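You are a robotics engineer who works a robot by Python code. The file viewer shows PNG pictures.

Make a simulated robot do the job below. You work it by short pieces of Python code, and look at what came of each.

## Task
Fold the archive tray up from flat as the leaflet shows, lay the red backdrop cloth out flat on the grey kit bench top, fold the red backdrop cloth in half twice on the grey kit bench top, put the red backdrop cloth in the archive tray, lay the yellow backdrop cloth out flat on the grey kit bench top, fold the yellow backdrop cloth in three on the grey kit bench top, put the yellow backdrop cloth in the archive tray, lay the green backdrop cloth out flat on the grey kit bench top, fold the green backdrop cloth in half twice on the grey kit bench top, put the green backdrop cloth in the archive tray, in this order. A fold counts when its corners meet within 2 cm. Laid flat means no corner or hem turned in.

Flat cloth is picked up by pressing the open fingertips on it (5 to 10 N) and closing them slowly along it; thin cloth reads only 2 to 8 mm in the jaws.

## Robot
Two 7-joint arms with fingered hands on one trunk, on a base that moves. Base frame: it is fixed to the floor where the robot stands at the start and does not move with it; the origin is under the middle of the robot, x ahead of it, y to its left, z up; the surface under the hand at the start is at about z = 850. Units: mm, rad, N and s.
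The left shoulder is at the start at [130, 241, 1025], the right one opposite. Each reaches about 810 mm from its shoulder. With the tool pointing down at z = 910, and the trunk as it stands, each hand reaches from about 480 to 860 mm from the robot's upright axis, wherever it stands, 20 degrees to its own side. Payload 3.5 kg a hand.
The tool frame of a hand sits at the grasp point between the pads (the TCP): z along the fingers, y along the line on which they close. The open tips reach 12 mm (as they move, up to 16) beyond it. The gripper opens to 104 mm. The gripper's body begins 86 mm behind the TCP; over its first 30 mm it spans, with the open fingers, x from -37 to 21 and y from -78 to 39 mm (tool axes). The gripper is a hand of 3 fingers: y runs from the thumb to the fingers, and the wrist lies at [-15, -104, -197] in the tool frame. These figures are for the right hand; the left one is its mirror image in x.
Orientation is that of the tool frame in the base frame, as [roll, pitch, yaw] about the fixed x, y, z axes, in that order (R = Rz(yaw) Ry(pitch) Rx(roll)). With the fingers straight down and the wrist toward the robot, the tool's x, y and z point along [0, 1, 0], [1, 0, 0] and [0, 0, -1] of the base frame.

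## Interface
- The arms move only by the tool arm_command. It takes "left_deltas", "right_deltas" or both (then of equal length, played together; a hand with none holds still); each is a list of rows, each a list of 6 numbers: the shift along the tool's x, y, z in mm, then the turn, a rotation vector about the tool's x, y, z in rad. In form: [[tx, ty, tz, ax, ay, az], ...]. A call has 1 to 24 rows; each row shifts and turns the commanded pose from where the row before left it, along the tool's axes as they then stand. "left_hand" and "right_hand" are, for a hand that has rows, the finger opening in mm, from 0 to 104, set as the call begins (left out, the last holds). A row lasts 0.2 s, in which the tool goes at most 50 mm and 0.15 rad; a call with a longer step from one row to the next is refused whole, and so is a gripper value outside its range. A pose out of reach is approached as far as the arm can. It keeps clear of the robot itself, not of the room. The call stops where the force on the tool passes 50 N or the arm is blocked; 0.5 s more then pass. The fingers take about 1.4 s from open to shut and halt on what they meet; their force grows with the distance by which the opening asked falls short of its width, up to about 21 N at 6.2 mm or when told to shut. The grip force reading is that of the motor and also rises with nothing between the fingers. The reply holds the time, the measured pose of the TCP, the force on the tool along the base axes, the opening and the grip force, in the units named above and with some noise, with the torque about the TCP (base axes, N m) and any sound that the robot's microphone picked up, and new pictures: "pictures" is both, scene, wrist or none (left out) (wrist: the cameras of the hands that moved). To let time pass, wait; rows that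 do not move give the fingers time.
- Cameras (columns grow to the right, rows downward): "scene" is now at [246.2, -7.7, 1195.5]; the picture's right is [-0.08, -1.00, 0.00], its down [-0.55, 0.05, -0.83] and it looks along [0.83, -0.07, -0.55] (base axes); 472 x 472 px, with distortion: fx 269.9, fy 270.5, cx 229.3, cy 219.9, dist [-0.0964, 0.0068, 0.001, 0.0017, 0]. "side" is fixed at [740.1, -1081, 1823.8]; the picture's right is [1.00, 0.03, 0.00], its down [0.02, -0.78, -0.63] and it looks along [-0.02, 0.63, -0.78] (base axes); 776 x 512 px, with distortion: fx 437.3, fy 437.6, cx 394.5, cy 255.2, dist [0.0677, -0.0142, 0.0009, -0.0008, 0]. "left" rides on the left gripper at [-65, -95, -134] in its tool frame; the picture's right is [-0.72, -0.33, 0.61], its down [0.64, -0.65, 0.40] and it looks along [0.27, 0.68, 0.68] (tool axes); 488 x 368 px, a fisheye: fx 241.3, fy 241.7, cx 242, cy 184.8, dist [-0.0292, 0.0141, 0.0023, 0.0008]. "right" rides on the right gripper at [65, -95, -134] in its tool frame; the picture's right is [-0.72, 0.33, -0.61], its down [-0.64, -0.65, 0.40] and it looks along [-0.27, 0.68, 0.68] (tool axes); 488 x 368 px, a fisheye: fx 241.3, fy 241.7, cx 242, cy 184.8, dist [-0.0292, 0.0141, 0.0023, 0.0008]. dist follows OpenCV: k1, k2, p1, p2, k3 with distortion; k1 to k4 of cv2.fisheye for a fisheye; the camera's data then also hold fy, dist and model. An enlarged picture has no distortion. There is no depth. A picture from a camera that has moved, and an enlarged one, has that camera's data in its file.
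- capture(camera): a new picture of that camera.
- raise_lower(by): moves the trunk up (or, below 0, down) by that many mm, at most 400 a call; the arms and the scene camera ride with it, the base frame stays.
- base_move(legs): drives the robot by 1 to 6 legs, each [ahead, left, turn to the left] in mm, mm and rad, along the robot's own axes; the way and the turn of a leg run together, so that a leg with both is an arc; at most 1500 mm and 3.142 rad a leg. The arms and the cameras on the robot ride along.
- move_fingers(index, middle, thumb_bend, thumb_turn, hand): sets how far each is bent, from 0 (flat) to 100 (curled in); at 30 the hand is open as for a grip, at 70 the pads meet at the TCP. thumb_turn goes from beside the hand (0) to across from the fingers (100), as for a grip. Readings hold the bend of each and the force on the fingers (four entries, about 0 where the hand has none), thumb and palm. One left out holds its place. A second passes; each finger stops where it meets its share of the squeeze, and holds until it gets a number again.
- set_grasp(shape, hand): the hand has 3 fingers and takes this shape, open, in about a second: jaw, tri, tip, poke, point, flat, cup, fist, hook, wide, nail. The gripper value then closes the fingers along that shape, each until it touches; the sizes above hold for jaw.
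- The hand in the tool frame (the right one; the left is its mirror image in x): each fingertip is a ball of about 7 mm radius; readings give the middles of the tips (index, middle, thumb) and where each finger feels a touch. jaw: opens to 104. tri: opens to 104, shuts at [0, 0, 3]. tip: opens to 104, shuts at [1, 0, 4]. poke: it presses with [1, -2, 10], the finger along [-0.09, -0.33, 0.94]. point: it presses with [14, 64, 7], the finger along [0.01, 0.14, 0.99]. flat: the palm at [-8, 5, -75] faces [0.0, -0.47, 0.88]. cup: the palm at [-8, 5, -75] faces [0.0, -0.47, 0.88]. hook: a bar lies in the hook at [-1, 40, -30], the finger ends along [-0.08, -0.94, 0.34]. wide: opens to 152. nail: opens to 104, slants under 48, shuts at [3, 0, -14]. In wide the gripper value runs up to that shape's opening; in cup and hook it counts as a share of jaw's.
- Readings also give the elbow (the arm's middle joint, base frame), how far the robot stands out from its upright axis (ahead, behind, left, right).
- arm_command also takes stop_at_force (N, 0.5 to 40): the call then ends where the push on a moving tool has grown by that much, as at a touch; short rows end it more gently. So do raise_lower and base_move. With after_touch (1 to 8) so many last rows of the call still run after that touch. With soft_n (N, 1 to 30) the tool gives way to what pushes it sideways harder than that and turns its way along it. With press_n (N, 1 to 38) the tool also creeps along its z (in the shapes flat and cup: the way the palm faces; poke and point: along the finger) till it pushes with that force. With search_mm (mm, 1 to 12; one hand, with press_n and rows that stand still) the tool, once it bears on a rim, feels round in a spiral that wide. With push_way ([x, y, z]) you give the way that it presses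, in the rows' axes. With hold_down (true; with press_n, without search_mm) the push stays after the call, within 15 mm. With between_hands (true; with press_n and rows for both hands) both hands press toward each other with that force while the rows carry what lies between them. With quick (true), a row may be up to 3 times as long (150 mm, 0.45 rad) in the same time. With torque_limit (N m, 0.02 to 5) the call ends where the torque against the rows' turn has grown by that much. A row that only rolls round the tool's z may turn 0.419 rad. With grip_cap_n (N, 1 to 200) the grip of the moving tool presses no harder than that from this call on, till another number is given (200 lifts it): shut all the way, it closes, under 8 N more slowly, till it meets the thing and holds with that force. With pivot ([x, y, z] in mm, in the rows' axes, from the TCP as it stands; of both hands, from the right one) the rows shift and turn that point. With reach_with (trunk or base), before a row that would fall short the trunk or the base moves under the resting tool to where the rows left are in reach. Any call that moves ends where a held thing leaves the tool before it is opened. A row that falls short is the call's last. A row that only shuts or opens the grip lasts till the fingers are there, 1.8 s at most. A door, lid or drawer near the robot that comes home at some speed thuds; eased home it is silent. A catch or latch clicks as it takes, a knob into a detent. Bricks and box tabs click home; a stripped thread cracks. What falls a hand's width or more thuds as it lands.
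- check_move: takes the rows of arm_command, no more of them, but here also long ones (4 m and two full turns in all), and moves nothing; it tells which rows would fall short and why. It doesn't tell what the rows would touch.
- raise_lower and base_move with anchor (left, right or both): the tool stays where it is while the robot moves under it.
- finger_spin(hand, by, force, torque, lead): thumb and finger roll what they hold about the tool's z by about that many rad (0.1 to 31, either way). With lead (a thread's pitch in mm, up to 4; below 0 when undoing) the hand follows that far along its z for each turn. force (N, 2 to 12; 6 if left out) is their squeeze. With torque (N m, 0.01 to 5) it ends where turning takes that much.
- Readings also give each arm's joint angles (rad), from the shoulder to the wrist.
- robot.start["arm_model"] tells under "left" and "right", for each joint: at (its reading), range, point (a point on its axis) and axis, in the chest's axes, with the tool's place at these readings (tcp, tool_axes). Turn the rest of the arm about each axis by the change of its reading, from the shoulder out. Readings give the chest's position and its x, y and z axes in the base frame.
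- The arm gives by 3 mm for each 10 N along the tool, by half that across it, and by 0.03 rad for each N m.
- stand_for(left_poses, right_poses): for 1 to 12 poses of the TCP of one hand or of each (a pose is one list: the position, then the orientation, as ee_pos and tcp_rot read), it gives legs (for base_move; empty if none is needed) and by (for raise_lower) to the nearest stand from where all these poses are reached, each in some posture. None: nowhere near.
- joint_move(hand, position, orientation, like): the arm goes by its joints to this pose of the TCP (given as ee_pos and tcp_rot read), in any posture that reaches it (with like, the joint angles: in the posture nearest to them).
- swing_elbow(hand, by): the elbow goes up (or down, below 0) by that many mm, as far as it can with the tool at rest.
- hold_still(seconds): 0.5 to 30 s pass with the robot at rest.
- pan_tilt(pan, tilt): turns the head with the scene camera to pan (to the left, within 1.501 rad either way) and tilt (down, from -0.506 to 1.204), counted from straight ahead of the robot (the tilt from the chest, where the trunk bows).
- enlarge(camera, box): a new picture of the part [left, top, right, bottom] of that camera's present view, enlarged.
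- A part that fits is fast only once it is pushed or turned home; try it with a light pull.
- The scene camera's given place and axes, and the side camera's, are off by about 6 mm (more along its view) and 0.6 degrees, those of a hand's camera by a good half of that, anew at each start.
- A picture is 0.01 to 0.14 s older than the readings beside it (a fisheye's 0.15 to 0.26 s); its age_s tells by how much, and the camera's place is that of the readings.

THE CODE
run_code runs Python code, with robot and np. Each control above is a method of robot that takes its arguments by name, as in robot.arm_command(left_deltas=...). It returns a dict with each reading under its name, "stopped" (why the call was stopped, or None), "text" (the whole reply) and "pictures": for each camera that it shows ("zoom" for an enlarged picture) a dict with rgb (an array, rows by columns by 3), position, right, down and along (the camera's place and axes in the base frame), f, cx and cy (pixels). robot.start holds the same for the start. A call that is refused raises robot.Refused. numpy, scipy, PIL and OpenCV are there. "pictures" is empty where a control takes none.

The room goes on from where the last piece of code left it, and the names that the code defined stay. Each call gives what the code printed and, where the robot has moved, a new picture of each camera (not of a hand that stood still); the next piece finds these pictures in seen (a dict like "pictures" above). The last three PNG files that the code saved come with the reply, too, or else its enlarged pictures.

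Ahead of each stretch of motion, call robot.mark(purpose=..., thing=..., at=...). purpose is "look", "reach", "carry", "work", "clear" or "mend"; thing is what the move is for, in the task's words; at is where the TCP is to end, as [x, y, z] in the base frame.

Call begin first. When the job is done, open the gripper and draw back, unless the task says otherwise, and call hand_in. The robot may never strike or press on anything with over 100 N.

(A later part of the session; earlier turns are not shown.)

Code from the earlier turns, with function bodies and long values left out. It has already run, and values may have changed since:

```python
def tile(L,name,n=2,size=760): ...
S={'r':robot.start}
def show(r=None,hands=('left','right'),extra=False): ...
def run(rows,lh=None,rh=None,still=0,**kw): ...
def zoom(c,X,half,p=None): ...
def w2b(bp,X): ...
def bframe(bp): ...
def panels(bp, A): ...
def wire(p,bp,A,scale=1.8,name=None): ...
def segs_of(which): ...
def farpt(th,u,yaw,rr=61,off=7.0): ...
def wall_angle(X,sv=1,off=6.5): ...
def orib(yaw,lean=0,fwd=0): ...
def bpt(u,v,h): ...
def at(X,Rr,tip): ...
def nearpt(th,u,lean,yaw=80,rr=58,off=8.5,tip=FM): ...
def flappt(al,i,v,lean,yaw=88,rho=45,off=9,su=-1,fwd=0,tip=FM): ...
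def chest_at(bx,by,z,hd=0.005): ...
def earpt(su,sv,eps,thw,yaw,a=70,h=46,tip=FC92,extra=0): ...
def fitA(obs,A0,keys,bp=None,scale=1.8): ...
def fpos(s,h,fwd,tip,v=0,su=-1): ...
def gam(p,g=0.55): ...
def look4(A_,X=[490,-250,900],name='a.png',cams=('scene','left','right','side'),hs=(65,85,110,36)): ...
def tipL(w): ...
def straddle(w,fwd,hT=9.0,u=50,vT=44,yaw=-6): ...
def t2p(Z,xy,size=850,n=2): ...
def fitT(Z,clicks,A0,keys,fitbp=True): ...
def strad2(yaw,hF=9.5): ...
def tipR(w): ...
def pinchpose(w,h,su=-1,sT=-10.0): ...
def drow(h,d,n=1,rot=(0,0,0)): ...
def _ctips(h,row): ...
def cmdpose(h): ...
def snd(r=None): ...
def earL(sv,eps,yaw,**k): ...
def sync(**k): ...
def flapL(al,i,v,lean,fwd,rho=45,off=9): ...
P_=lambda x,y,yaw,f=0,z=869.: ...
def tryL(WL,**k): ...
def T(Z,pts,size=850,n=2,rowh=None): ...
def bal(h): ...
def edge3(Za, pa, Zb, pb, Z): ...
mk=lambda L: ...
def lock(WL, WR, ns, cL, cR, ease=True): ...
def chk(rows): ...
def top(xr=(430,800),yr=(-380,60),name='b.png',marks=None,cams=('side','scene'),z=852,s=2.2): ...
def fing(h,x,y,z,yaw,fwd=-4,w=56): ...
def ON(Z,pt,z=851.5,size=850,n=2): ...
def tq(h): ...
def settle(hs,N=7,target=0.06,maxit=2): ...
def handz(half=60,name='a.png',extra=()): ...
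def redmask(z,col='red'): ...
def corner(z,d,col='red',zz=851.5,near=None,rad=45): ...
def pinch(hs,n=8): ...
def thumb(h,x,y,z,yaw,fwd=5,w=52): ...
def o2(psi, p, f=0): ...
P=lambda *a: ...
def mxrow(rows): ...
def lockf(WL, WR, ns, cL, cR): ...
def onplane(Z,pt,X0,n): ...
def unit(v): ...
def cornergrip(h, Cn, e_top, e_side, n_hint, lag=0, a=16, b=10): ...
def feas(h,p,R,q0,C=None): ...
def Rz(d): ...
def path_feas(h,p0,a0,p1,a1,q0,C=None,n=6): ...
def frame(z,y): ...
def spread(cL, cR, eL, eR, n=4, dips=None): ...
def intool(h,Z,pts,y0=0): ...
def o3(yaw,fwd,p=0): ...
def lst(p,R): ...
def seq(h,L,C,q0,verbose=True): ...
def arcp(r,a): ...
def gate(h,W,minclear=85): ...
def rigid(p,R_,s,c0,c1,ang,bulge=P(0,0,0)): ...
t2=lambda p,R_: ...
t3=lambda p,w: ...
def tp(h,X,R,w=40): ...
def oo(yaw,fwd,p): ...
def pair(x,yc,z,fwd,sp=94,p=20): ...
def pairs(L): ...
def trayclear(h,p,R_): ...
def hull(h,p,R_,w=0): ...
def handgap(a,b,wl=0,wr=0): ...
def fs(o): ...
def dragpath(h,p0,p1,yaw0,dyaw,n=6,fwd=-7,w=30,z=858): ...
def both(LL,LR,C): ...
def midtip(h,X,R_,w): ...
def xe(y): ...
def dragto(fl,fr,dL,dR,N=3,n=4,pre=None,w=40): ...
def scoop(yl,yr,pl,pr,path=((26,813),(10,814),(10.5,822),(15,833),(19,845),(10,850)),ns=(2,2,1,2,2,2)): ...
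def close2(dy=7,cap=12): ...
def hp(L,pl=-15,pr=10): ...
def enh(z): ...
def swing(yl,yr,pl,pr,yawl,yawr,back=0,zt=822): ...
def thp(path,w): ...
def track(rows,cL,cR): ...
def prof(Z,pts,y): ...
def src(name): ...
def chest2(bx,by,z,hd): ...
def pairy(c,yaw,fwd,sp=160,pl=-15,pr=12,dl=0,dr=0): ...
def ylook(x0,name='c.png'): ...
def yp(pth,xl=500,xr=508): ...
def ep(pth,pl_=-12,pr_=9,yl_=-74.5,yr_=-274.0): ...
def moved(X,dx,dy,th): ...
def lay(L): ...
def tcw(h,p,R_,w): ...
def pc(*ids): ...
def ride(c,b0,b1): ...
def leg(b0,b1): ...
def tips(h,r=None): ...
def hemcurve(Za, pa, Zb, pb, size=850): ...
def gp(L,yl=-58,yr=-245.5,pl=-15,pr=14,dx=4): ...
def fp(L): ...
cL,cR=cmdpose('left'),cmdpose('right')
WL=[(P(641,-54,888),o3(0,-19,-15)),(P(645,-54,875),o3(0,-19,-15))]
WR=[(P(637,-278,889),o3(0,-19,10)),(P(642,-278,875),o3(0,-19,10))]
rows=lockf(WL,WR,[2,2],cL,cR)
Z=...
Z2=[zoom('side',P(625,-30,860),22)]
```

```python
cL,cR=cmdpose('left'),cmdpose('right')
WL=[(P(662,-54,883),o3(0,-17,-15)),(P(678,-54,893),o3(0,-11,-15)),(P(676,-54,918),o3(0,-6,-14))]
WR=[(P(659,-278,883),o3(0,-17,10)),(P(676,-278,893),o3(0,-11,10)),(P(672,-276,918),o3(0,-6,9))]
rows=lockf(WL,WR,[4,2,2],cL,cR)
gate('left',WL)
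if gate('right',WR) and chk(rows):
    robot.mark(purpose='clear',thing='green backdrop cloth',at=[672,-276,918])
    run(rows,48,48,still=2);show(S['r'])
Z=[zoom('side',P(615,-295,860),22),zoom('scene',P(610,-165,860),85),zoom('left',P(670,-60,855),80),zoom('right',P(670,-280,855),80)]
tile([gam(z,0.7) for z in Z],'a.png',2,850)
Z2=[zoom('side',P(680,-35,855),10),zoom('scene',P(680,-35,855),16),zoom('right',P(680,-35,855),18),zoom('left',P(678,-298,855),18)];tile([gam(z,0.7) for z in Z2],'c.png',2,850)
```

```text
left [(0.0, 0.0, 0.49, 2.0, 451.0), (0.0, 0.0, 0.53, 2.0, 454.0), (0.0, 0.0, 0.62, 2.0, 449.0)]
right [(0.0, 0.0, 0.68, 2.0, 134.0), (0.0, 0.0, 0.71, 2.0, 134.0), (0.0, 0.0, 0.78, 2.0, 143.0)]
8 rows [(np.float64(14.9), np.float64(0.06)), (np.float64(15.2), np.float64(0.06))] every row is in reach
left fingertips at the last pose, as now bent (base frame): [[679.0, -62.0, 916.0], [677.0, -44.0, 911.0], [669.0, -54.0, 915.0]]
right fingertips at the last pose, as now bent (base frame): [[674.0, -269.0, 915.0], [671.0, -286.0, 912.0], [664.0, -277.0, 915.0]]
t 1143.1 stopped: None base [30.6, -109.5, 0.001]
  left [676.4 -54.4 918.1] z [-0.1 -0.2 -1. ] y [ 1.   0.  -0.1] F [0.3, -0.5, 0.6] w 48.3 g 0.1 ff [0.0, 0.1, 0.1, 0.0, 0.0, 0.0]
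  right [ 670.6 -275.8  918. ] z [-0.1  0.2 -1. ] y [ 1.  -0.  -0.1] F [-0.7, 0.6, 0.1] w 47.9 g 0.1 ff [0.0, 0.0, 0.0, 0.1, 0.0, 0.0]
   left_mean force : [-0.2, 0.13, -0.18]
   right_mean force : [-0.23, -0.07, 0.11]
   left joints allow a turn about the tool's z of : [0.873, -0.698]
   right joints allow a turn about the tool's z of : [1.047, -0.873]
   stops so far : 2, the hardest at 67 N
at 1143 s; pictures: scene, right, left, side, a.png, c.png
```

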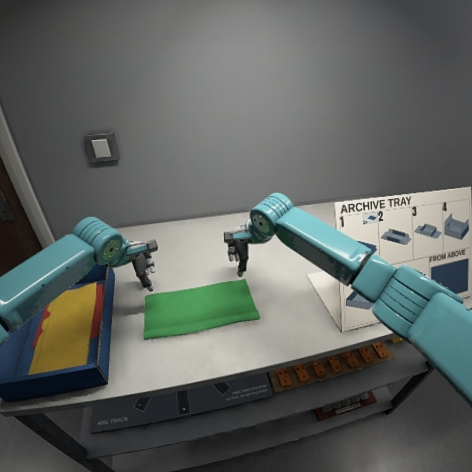

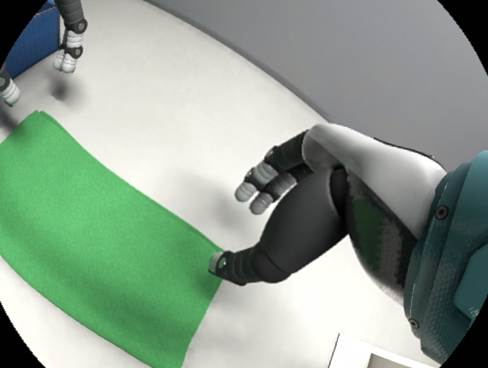

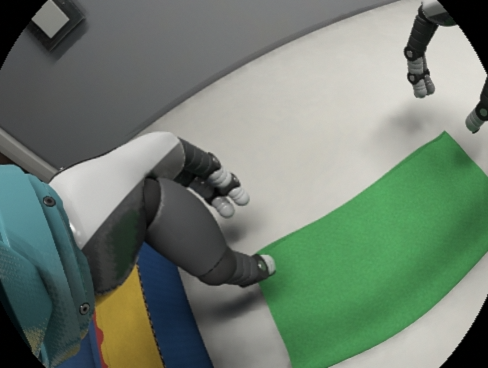

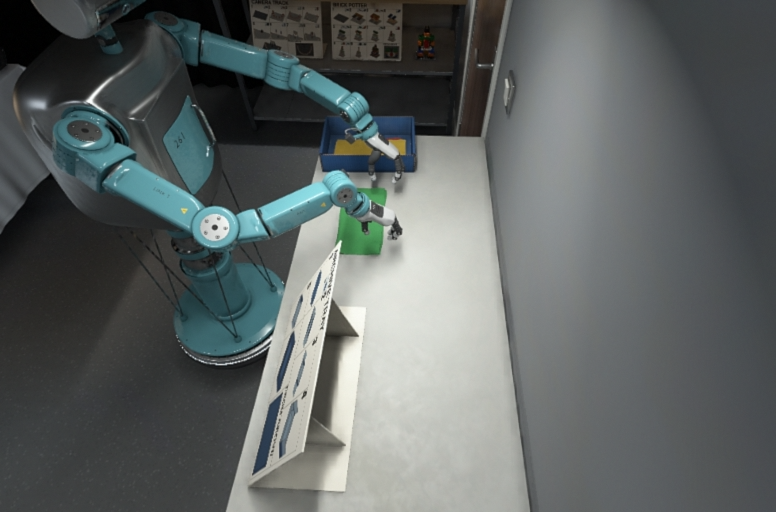

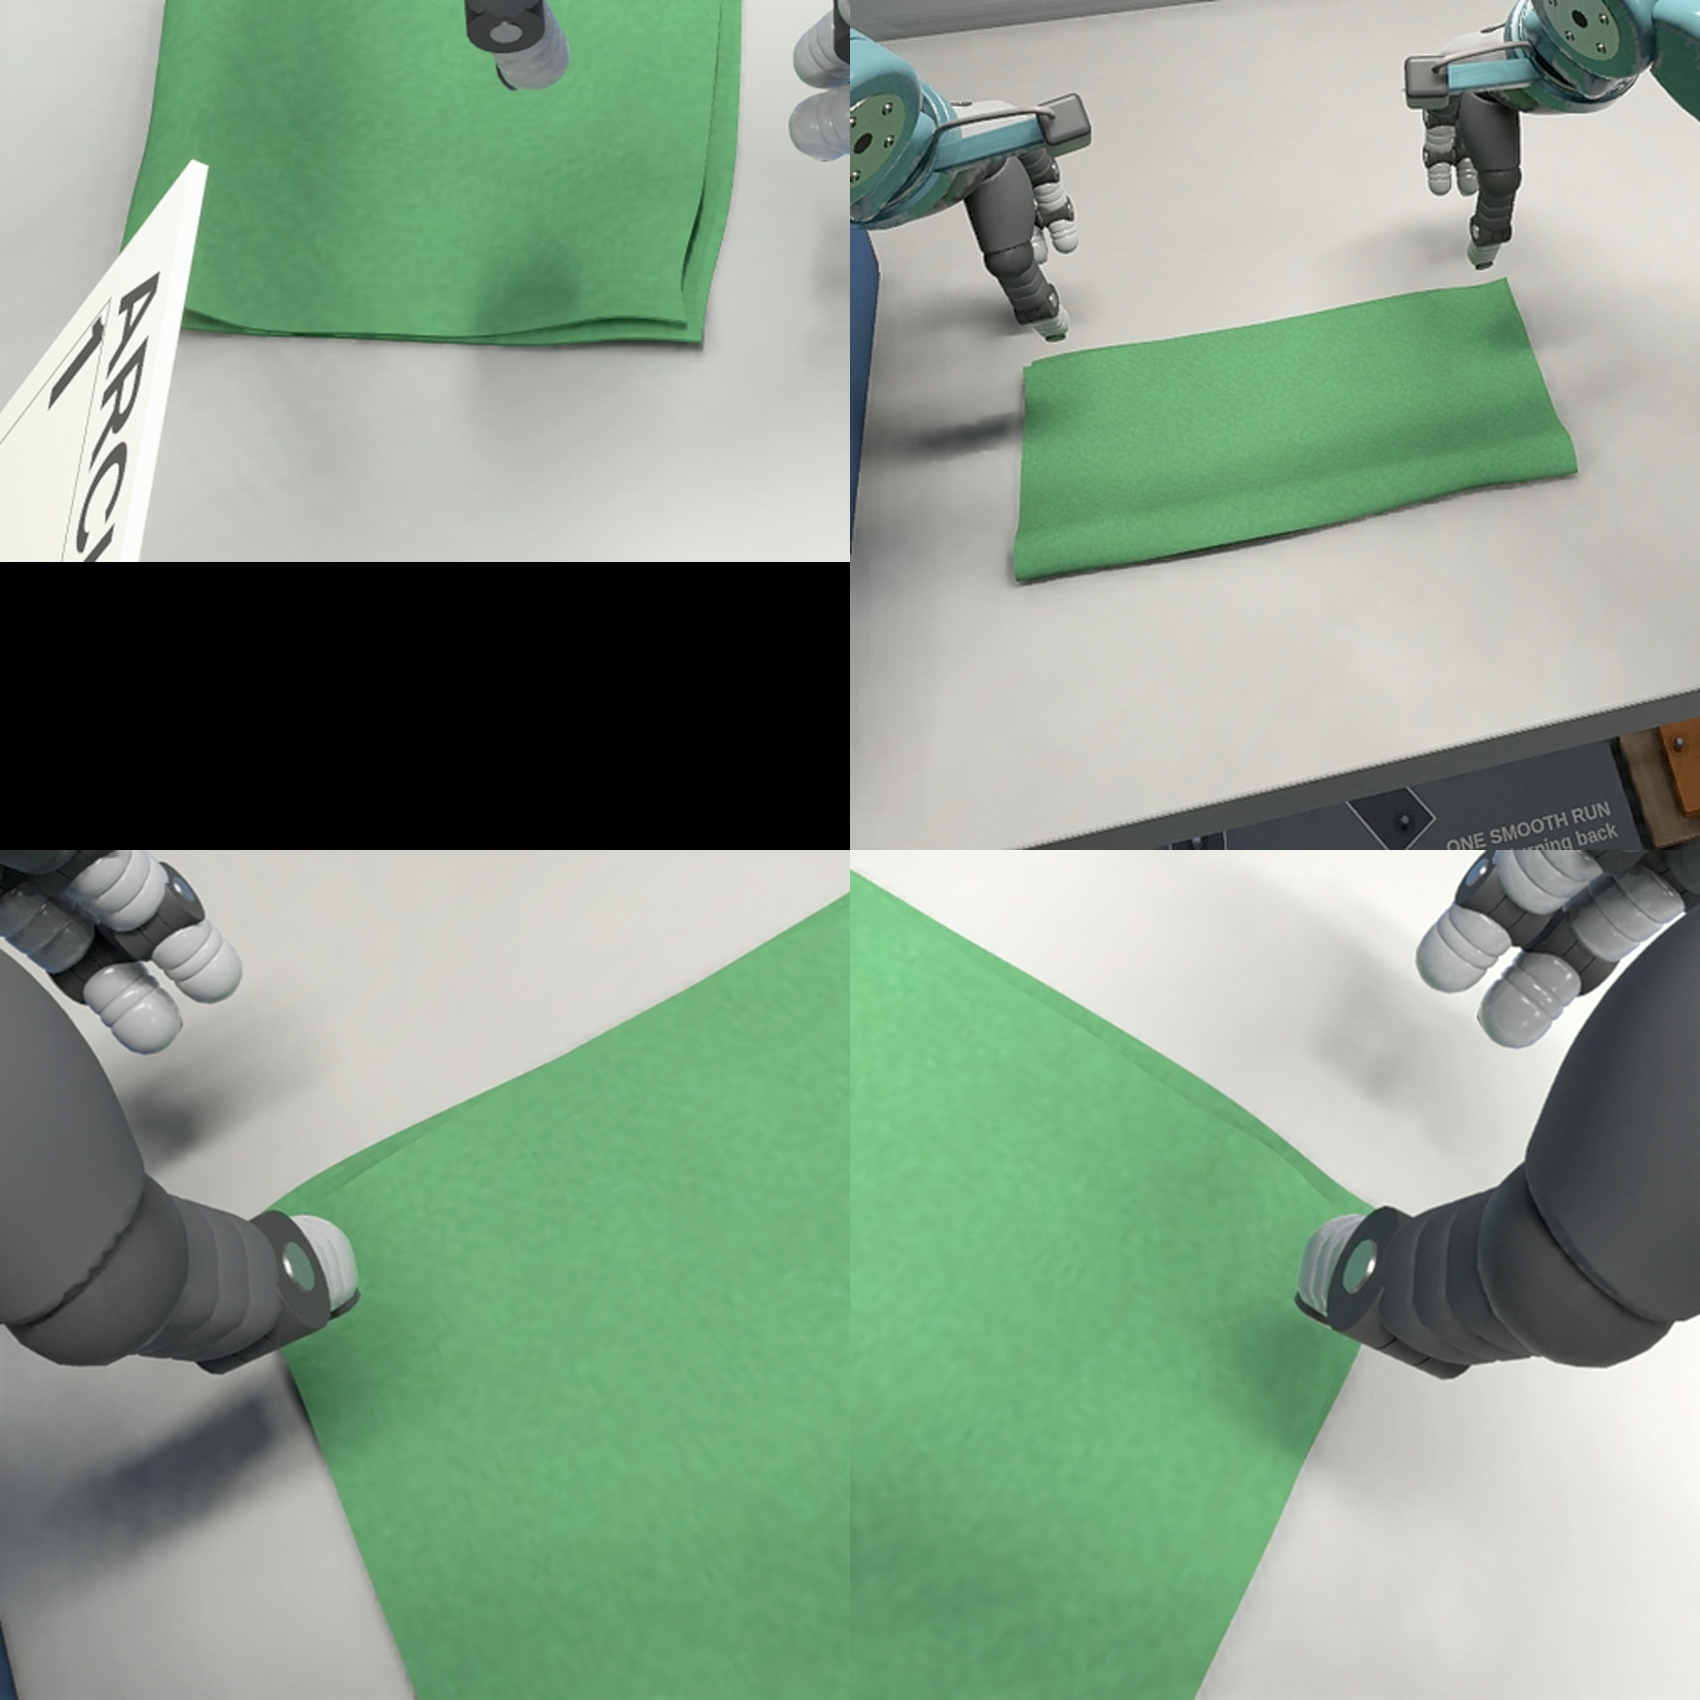

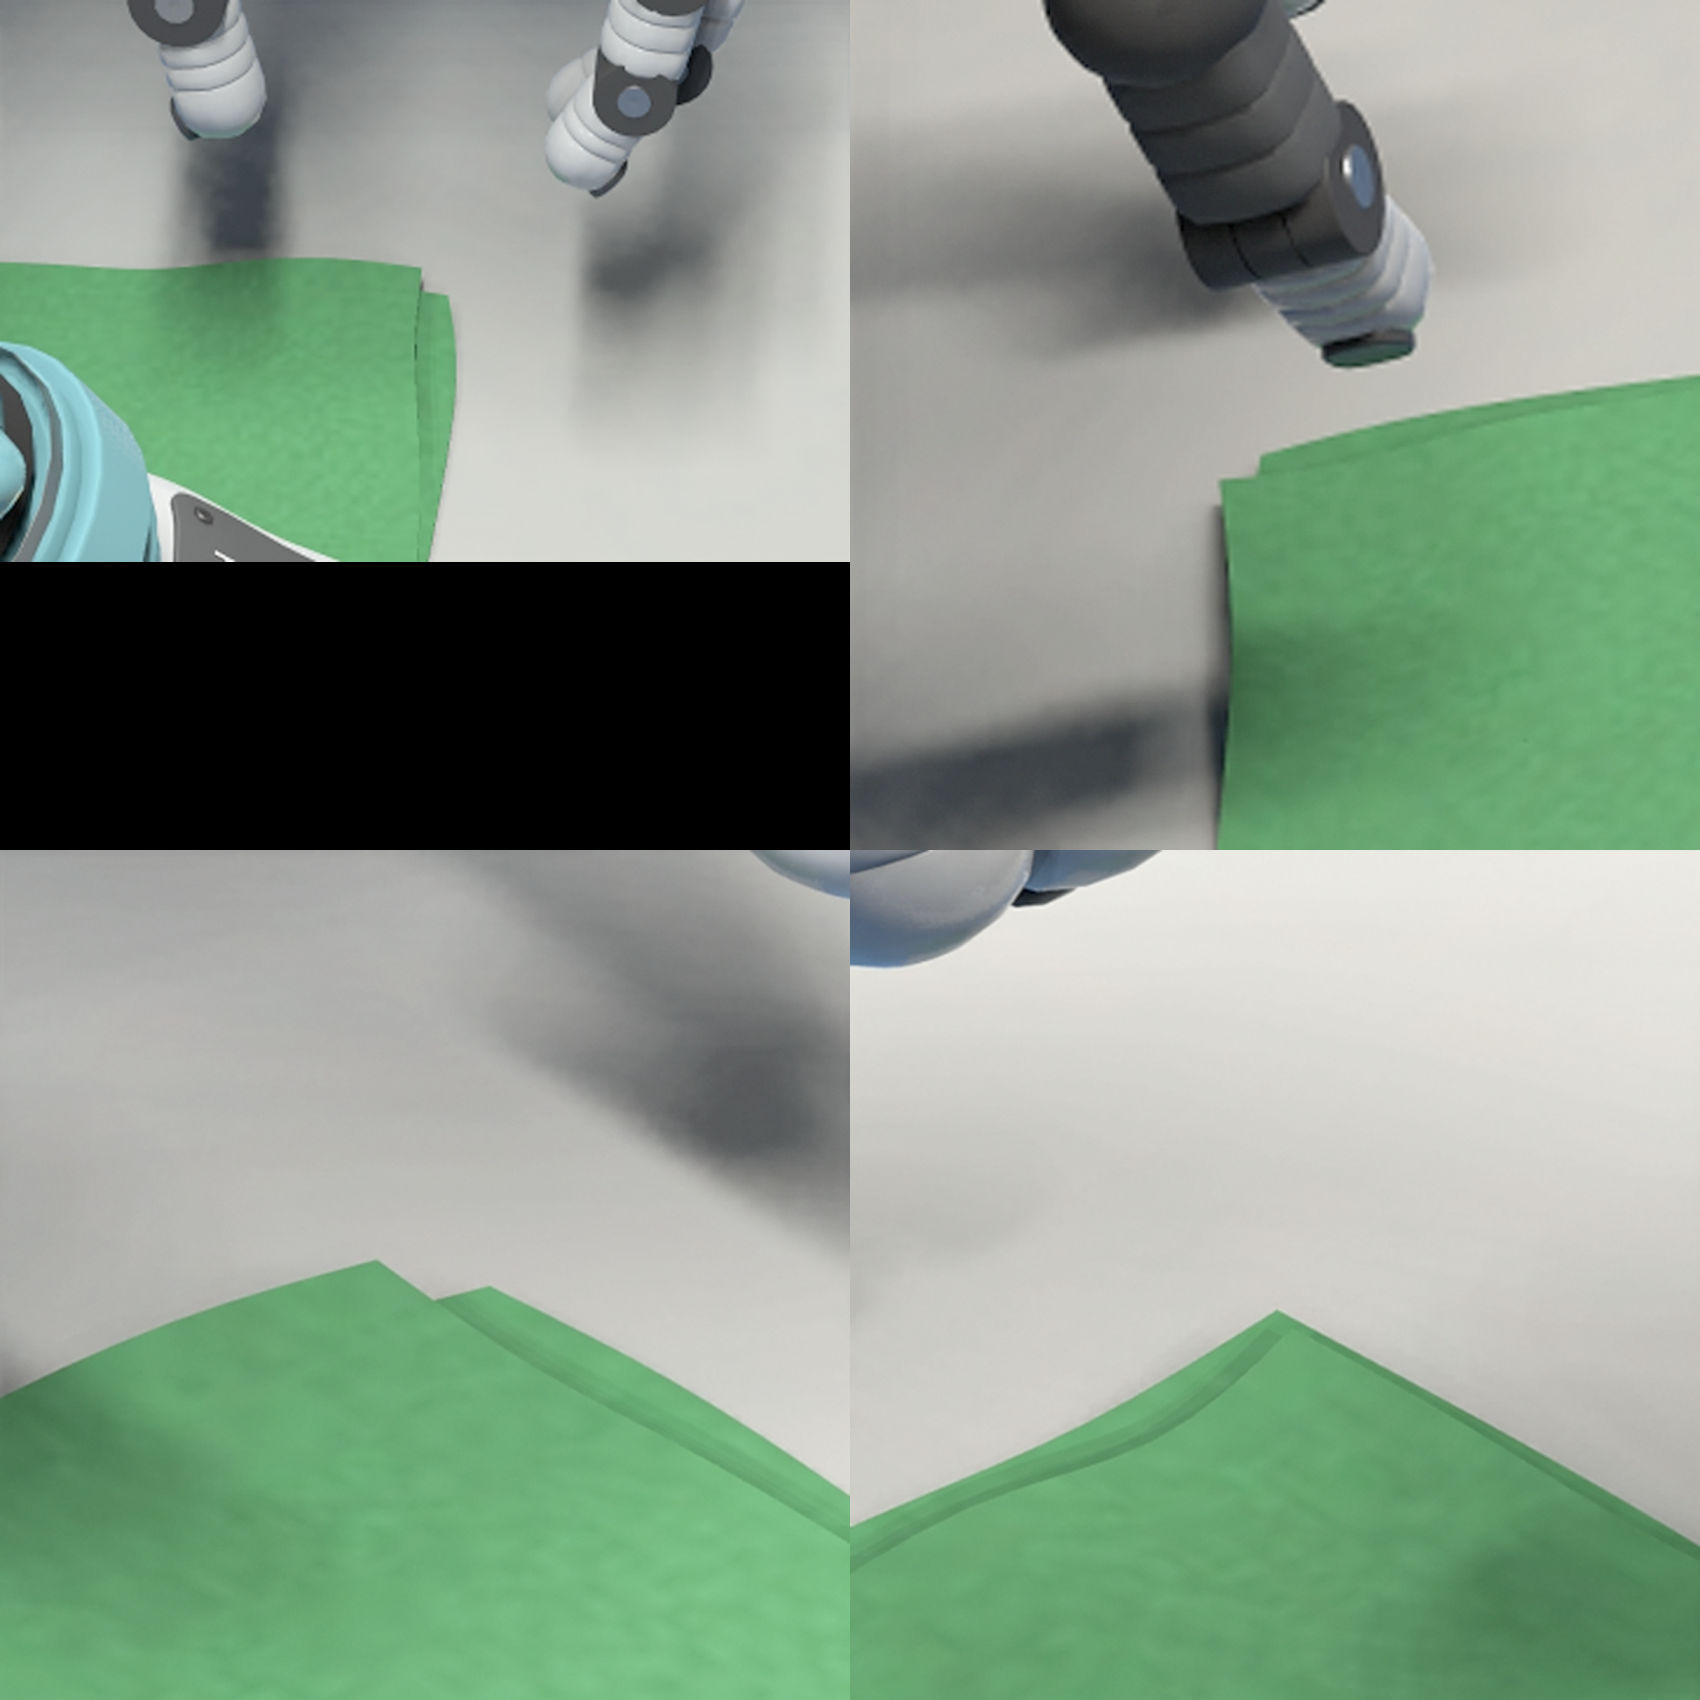

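```python
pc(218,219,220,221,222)
src('rigid'); src('thumb'); src('fing')
```

```text
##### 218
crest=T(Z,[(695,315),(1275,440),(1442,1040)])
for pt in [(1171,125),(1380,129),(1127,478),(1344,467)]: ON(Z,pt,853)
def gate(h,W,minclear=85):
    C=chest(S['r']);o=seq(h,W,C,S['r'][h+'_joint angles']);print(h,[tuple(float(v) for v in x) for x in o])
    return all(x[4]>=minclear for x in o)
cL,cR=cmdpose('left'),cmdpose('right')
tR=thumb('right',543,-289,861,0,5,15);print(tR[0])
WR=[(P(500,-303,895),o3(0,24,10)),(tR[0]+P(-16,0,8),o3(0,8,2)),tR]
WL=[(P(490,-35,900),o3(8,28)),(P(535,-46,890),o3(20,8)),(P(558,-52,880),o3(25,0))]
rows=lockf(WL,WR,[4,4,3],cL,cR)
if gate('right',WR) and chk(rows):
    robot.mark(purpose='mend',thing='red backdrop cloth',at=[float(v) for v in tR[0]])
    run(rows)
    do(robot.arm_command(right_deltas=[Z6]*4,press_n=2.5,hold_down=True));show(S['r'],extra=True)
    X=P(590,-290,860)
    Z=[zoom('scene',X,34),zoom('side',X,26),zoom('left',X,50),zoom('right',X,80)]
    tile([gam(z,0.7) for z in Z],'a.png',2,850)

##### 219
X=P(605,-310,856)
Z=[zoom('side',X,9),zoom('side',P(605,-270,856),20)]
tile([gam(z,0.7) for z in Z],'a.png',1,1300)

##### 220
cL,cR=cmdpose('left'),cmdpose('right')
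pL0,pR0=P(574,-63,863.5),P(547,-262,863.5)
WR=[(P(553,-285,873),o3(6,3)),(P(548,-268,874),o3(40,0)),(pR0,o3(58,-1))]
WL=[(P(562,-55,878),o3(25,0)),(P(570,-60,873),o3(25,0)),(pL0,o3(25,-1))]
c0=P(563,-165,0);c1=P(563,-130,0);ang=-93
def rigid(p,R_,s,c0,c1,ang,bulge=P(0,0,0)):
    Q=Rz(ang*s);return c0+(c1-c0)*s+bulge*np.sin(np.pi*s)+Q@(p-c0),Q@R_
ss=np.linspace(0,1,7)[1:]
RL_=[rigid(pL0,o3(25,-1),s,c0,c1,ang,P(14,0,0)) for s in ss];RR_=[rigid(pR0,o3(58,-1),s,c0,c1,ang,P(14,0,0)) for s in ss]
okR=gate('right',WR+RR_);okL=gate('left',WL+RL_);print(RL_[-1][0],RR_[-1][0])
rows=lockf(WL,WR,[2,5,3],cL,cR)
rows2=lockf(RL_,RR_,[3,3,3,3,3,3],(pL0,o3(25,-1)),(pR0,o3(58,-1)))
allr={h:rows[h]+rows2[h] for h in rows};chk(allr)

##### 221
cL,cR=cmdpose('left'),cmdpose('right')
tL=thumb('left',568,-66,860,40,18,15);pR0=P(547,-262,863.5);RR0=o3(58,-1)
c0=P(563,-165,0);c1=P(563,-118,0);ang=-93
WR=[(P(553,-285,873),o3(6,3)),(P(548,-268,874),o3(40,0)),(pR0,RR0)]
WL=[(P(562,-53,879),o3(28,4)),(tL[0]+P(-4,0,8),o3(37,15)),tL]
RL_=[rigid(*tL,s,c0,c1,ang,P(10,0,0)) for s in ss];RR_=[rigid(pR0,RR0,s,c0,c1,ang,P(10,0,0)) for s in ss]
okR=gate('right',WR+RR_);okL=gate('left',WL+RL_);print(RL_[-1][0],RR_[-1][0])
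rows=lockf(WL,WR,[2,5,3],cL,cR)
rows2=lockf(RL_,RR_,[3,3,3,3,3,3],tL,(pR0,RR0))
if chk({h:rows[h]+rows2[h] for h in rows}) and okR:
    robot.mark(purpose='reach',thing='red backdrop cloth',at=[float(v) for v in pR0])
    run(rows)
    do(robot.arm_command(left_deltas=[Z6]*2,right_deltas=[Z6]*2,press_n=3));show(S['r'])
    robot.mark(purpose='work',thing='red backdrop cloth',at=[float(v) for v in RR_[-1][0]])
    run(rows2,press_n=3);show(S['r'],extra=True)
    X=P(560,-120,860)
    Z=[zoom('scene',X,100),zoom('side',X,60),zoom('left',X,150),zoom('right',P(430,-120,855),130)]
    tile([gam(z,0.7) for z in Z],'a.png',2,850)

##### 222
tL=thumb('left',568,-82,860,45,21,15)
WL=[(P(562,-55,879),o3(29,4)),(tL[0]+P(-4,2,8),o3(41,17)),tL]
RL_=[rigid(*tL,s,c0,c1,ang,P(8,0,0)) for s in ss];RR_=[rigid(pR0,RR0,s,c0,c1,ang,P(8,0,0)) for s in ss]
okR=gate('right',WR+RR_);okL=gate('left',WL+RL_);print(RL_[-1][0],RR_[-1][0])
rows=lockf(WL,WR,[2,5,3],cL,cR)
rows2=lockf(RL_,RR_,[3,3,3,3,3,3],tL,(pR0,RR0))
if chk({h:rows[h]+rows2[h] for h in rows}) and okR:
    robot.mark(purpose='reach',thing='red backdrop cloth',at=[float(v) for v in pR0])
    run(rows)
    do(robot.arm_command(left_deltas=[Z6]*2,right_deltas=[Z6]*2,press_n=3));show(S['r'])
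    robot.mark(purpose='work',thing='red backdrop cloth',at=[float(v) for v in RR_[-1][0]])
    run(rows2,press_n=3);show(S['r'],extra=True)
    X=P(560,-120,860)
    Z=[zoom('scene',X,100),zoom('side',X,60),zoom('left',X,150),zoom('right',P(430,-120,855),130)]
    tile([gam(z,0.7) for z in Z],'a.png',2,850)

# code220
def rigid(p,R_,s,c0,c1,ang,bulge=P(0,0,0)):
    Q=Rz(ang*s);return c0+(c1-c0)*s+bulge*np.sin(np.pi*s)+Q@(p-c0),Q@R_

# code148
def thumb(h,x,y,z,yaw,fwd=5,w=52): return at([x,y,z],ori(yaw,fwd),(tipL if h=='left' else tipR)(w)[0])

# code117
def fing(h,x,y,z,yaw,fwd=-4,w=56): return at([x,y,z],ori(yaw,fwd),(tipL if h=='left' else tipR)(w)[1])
at 1143 s; pictures: none, as the robot has not moved
```

```python
for n in ['lockf','chk','gate','run','drow','at','o3','swing','scoop','close2','ep','gp','fp','pair','pairs','pairy','lay','top']:
    try: src(n)
    except Exception as e: print(n,e)
X=P(610,-165,855)
Z=[zoom('scene',X,110),zoom('side',X,80),zoom('left',X,150),zoom('right',X,150)]
tile([gam(z,0.7) for z in Z],'a.png',2,850)
top((400,800),(-400,100),s=2)
```

```text
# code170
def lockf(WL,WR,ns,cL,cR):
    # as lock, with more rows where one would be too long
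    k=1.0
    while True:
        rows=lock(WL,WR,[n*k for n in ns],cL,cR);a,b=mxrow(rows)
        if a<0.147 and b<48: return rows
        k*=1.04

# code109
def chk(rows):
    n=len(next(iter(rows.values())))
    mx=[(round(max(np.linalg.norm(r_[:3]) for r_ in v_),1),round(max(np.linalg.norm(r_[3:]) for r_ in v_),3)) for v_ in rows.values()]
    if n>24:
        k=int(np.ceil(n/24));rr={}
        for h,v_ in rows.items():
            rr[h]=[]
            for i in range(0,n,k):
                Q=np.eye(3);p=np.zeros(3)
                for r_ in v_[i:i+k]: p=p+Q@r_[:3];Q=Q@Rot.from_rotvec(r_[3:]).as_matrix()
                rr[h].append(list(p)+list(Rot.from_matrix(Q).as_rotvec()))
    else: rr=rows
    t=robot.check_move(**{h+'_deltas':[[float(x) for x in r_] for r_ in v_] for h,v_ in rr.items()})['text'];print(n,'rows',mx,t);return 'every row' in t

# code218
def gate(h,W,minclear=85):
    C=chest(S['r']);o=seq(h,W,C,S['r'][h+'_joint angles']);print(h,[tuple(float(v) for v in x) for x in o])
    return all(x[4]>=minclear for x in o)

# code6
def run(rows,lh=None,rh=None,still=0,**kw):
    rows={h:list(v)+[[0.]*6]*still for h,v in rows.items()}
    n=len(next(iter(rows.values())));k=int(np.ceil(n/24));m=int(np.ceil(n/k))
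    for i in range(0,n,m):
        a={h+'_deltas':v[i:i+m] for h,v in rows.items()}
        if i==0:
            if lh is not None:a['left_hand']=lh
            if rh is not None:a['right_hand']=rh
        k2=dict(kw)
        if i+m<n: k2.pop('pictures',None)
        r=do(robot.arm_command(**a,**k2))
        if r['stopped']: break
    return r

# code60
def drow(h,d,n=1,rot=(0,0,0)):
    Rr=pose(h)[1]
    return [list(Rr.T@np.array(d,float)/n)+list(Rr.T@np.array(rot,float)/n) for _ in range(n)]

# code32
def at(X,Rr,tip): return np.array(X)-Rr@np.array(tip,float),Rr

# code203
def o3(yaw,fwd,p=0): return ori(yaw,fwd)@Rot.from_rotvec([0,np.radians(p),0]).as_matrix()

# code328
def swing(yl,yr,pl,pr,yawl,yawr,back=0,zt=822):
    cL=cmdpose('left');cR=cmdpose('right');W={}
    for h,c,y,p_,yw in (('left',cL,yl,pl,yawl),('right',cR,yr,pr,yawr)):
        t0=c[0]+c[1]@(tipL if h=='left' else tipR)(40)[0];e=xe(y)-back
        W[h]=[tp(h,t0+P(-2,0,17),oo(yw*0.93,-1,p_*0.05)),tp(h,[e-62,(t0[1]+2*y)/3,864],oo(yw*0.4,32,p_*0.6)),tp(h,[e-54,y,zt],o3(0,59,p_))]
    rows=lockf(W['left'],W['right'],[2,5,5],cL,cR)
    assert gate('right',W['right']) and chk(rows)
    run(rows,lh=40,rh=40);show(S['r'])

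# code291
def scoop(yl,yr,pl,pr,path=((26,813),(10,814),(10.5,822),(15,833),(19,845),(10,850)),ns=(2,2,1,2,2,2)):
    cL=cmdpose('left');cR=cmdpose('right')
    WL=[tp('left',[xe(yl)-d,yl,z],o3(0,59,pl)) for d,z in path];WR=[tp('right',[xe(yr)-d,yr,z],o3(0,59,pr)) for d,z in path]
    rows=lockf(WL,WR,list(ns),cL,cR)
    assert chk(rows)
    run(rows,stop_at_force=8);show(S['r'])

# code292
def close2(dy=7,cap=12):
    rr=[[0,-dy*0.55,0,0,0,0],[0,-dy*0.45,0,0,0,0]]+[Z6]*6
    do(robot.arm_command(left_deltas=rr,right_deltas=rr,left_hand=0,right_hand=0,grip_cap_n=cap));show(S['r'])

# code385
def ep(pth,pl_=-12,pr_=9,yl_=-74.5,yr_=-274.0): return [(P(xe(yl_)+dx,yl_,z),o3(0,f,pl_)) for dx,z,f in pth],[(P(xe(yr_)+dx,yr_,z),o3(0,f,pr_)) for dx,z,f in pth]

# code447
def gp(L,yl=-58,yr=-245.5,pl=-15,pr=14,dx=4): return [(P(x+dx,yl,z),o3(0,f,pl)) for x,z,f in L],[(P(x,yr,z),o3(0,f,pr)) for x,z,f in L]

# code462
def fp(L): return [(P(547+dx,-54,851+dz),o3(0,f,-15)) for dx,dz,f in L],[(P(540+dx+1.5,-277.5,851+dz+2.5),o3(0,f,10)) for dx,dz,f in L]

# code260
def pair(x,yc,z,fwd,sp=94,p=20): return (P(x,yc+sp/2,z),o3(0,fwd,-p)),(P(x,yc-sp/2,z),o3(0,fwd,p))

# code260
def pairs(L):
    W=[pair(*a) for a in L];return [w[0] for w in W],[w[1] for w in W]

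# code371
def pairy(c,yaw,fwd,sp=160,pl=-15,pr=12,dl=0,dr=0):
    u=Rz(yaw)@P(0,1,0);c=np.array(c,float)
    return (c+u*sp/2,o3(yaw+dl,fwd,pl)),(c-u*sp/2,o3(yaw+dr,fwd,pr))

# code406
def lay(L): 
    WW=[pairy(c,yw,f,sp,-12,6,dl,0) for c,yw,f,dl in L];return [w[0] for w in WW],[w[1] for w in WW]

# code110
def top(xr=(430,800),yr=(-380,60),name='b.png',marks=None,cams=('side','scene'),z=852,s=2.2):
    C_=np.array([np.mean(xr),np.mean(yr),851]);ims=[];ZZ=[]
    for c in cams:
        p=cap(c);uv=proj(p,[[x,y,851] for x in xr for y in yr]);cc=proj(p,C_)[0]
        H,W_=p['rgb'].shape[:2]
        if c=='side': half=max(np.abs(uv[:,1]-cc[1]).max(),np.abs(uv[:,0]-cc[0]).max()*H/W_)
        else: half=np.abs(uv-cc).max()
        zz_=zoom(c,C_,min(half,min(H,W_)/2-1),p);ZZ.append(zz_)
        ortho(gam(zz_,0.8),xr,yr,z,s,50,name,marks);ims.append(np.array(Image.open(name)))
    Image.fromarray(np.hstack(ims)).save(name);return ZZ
at 1143 s; pictures: a.png, b.png
```

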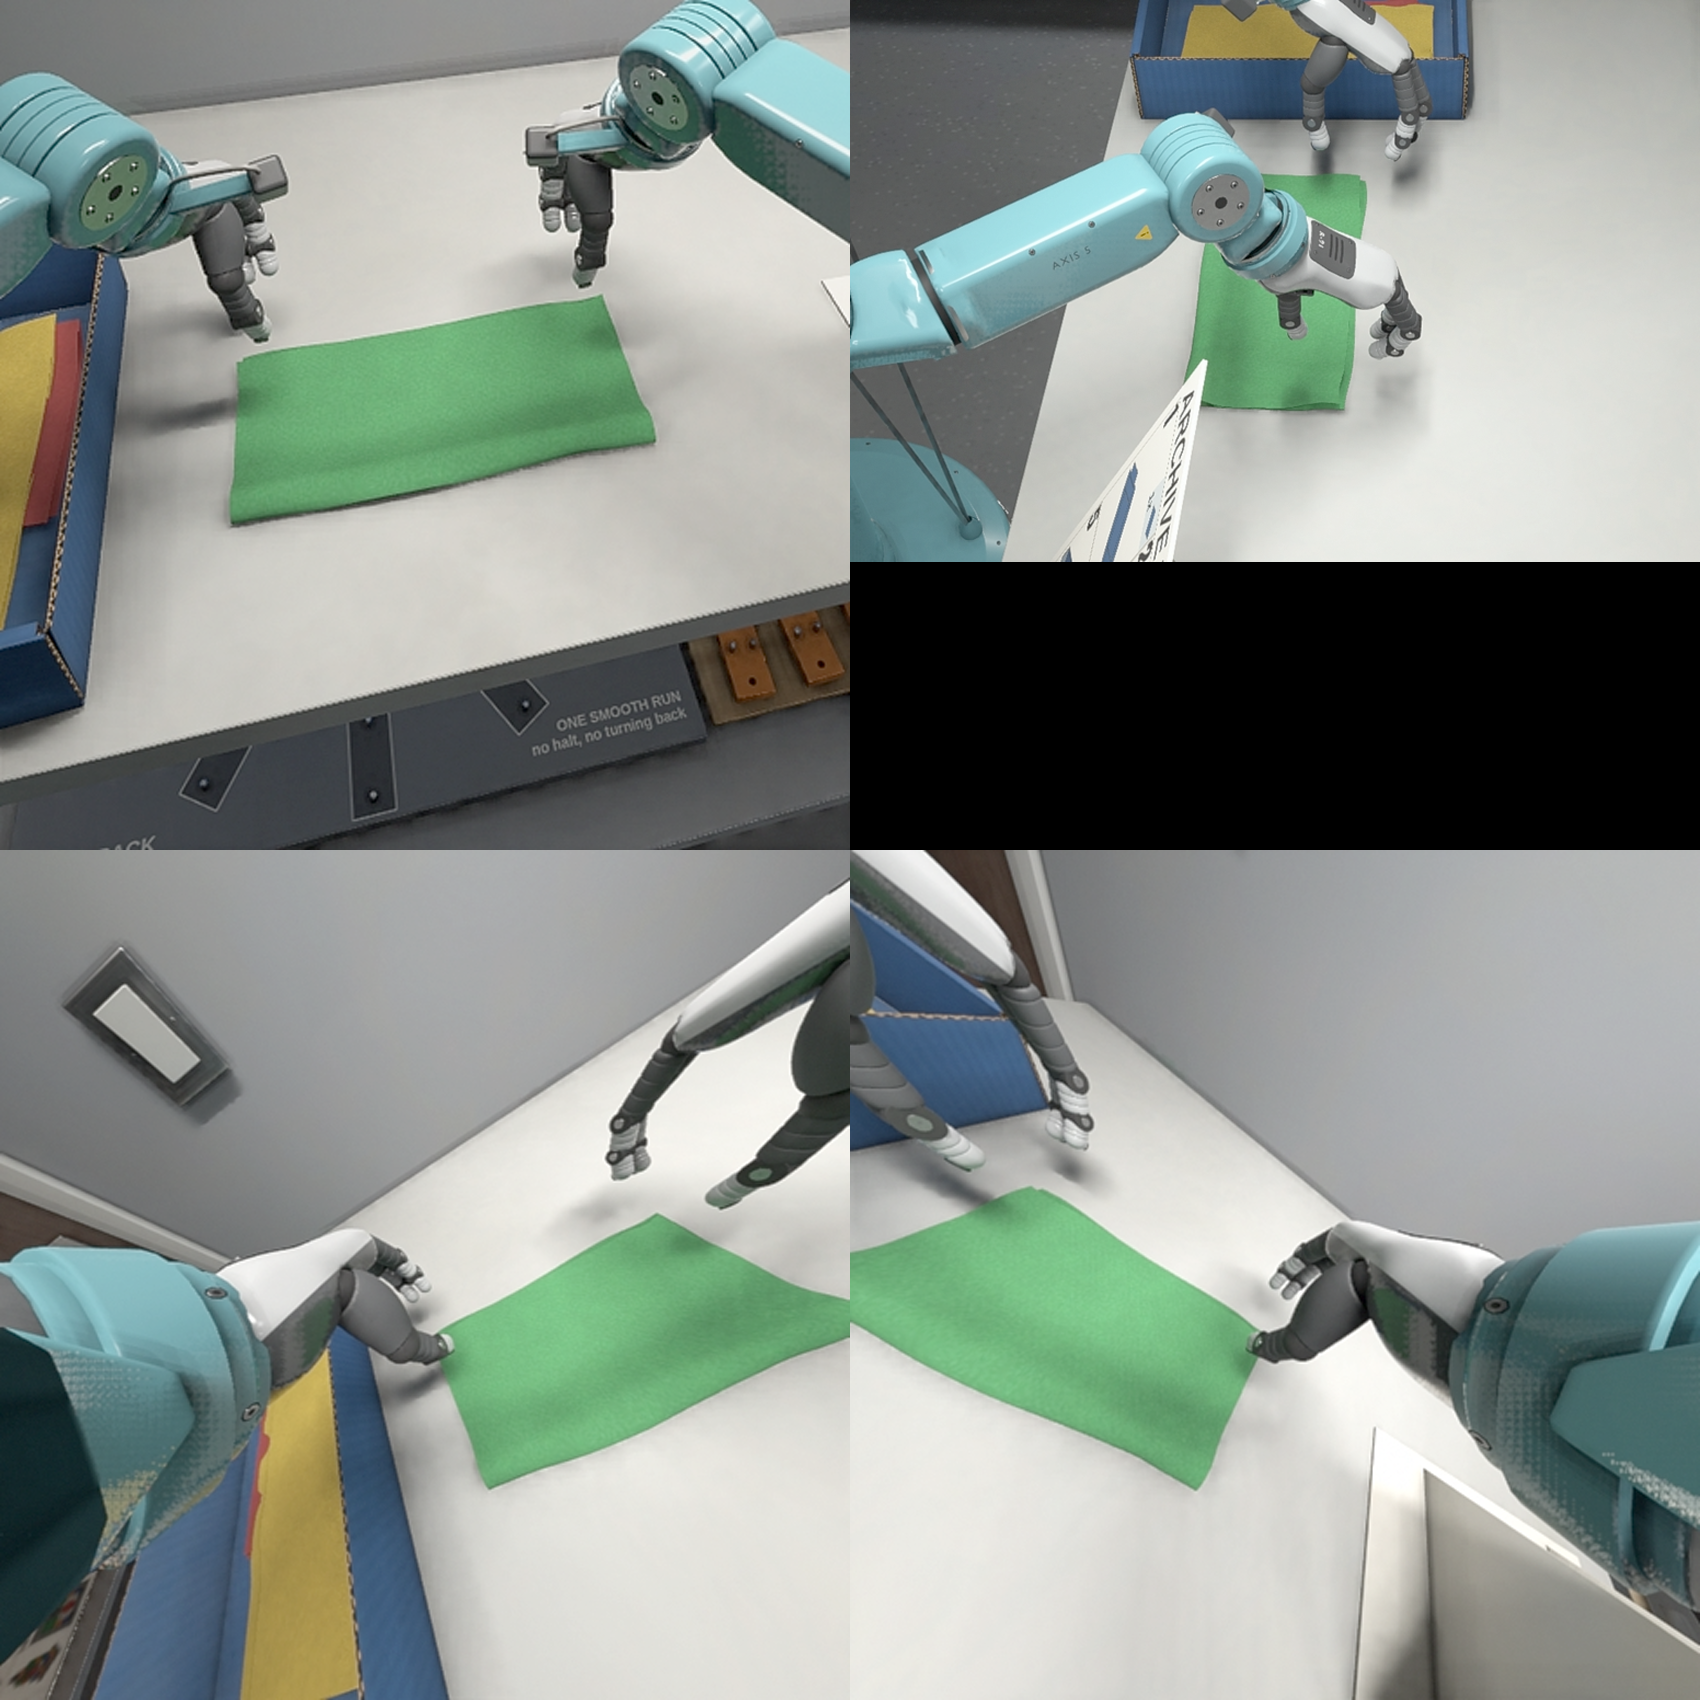

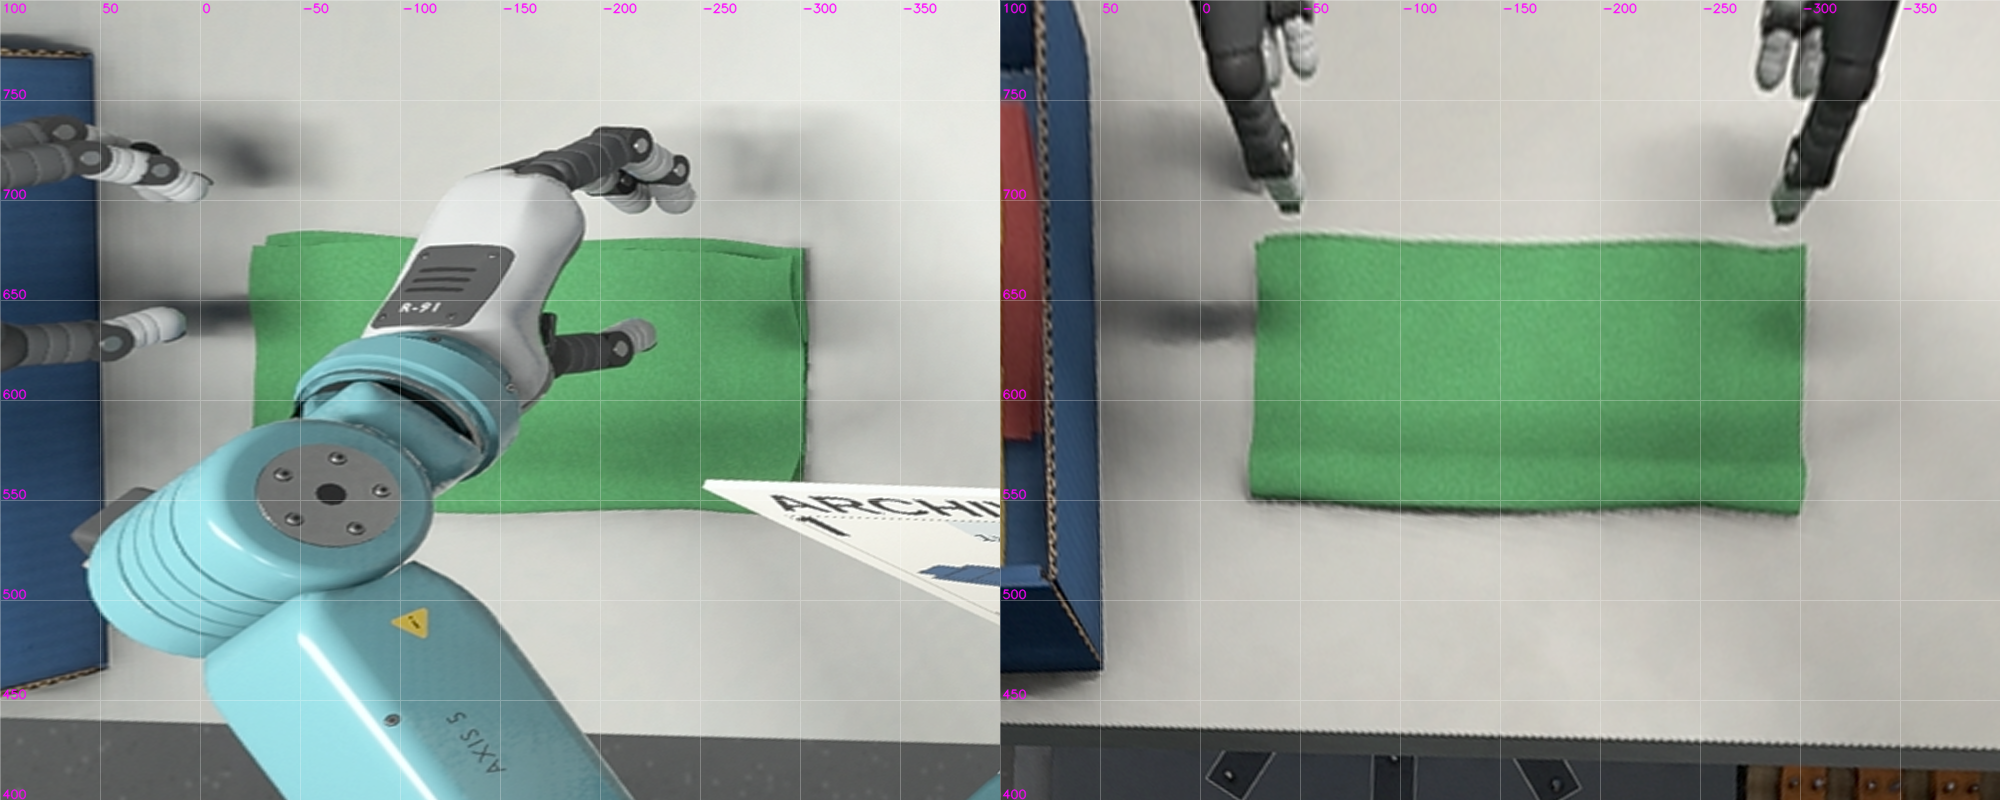

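```python
import linecache
src('pc')
hits=[]
for k in sorted(linecache.cache.keys(),key=str):
    try: t=''.join(linecache.cache[k][2])
    except Exception: continue
    if 'rigid(' in t and 'code' in str(k): hits.append(k)
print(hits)
src('seq');src('ik');src('tipL');src('tipR');src('handgap');src('chest2');src('lock')
```

```text
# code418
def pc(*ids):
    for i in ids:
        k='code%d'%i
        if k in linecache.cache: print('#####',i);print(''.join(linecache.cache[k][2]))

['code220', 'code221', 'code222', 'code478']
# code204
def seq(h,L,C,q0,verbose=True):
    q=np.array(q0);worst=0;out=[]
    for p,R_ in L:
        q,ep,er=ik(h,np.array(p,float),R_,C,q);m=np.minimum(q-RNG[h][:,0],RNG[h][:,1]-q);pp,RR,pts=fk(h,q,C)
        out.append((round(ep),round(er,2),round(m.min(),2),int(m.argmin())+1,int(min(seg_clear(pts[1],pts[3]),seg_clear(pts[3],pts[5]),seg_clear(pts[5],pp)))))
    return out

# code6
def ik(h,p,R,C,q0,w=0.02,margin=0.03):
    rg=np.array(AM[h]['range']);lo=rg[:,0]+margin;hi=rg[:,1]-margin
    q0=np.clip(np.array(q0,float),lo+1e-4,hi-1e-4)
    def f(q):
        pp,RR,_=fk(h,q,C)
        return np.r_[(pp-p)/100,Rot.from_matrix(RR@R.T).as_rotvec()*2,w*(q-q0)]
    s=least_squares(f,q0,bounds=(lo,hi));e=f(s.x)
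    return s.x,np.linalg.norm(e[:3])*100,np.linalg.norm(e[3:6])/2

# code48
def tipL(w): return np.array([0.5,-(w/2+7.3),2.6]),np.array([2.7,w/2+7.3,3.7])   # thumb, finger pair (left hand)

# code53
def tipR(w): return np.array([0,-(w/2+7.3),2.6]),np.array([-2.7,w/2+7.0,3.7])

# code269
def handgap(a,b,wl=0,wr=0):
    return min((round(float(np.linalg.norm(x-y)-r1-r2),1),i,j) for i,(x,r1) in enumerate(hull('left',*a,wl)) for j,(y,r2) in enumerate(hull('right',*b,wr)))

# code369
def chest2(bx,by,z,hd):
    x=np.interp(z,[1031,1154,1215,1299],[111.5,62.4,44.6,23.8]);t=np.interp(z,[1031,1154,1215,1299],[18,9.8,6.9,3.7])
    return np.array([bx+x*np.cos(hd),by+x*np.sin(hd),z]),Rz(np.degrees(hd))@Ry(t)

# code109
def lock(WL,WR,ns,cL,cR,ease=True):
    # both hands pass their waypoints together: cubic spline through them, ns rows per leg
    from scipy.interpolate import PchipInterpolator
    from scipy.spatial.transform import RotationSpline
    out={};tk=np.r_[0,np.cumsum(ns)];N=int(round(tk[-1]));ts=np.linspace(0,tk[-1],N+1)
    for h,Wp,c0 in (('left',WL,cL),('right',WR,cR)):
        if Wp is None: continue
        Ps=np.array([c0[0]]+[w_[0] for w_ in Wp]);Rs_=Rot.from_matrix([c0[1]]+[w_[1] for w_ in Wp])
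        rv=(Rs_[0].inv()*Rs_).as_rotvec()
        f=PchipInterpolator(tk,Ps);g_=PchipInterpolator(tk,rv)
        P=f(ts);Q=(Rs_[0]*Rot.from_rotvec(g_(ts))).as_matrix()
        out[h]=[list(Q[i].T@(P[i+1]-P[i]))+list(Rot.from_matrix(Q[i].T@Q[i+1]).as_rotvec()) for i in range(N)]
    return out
at 1143 s; pictures: none, as the robot has not moved
```

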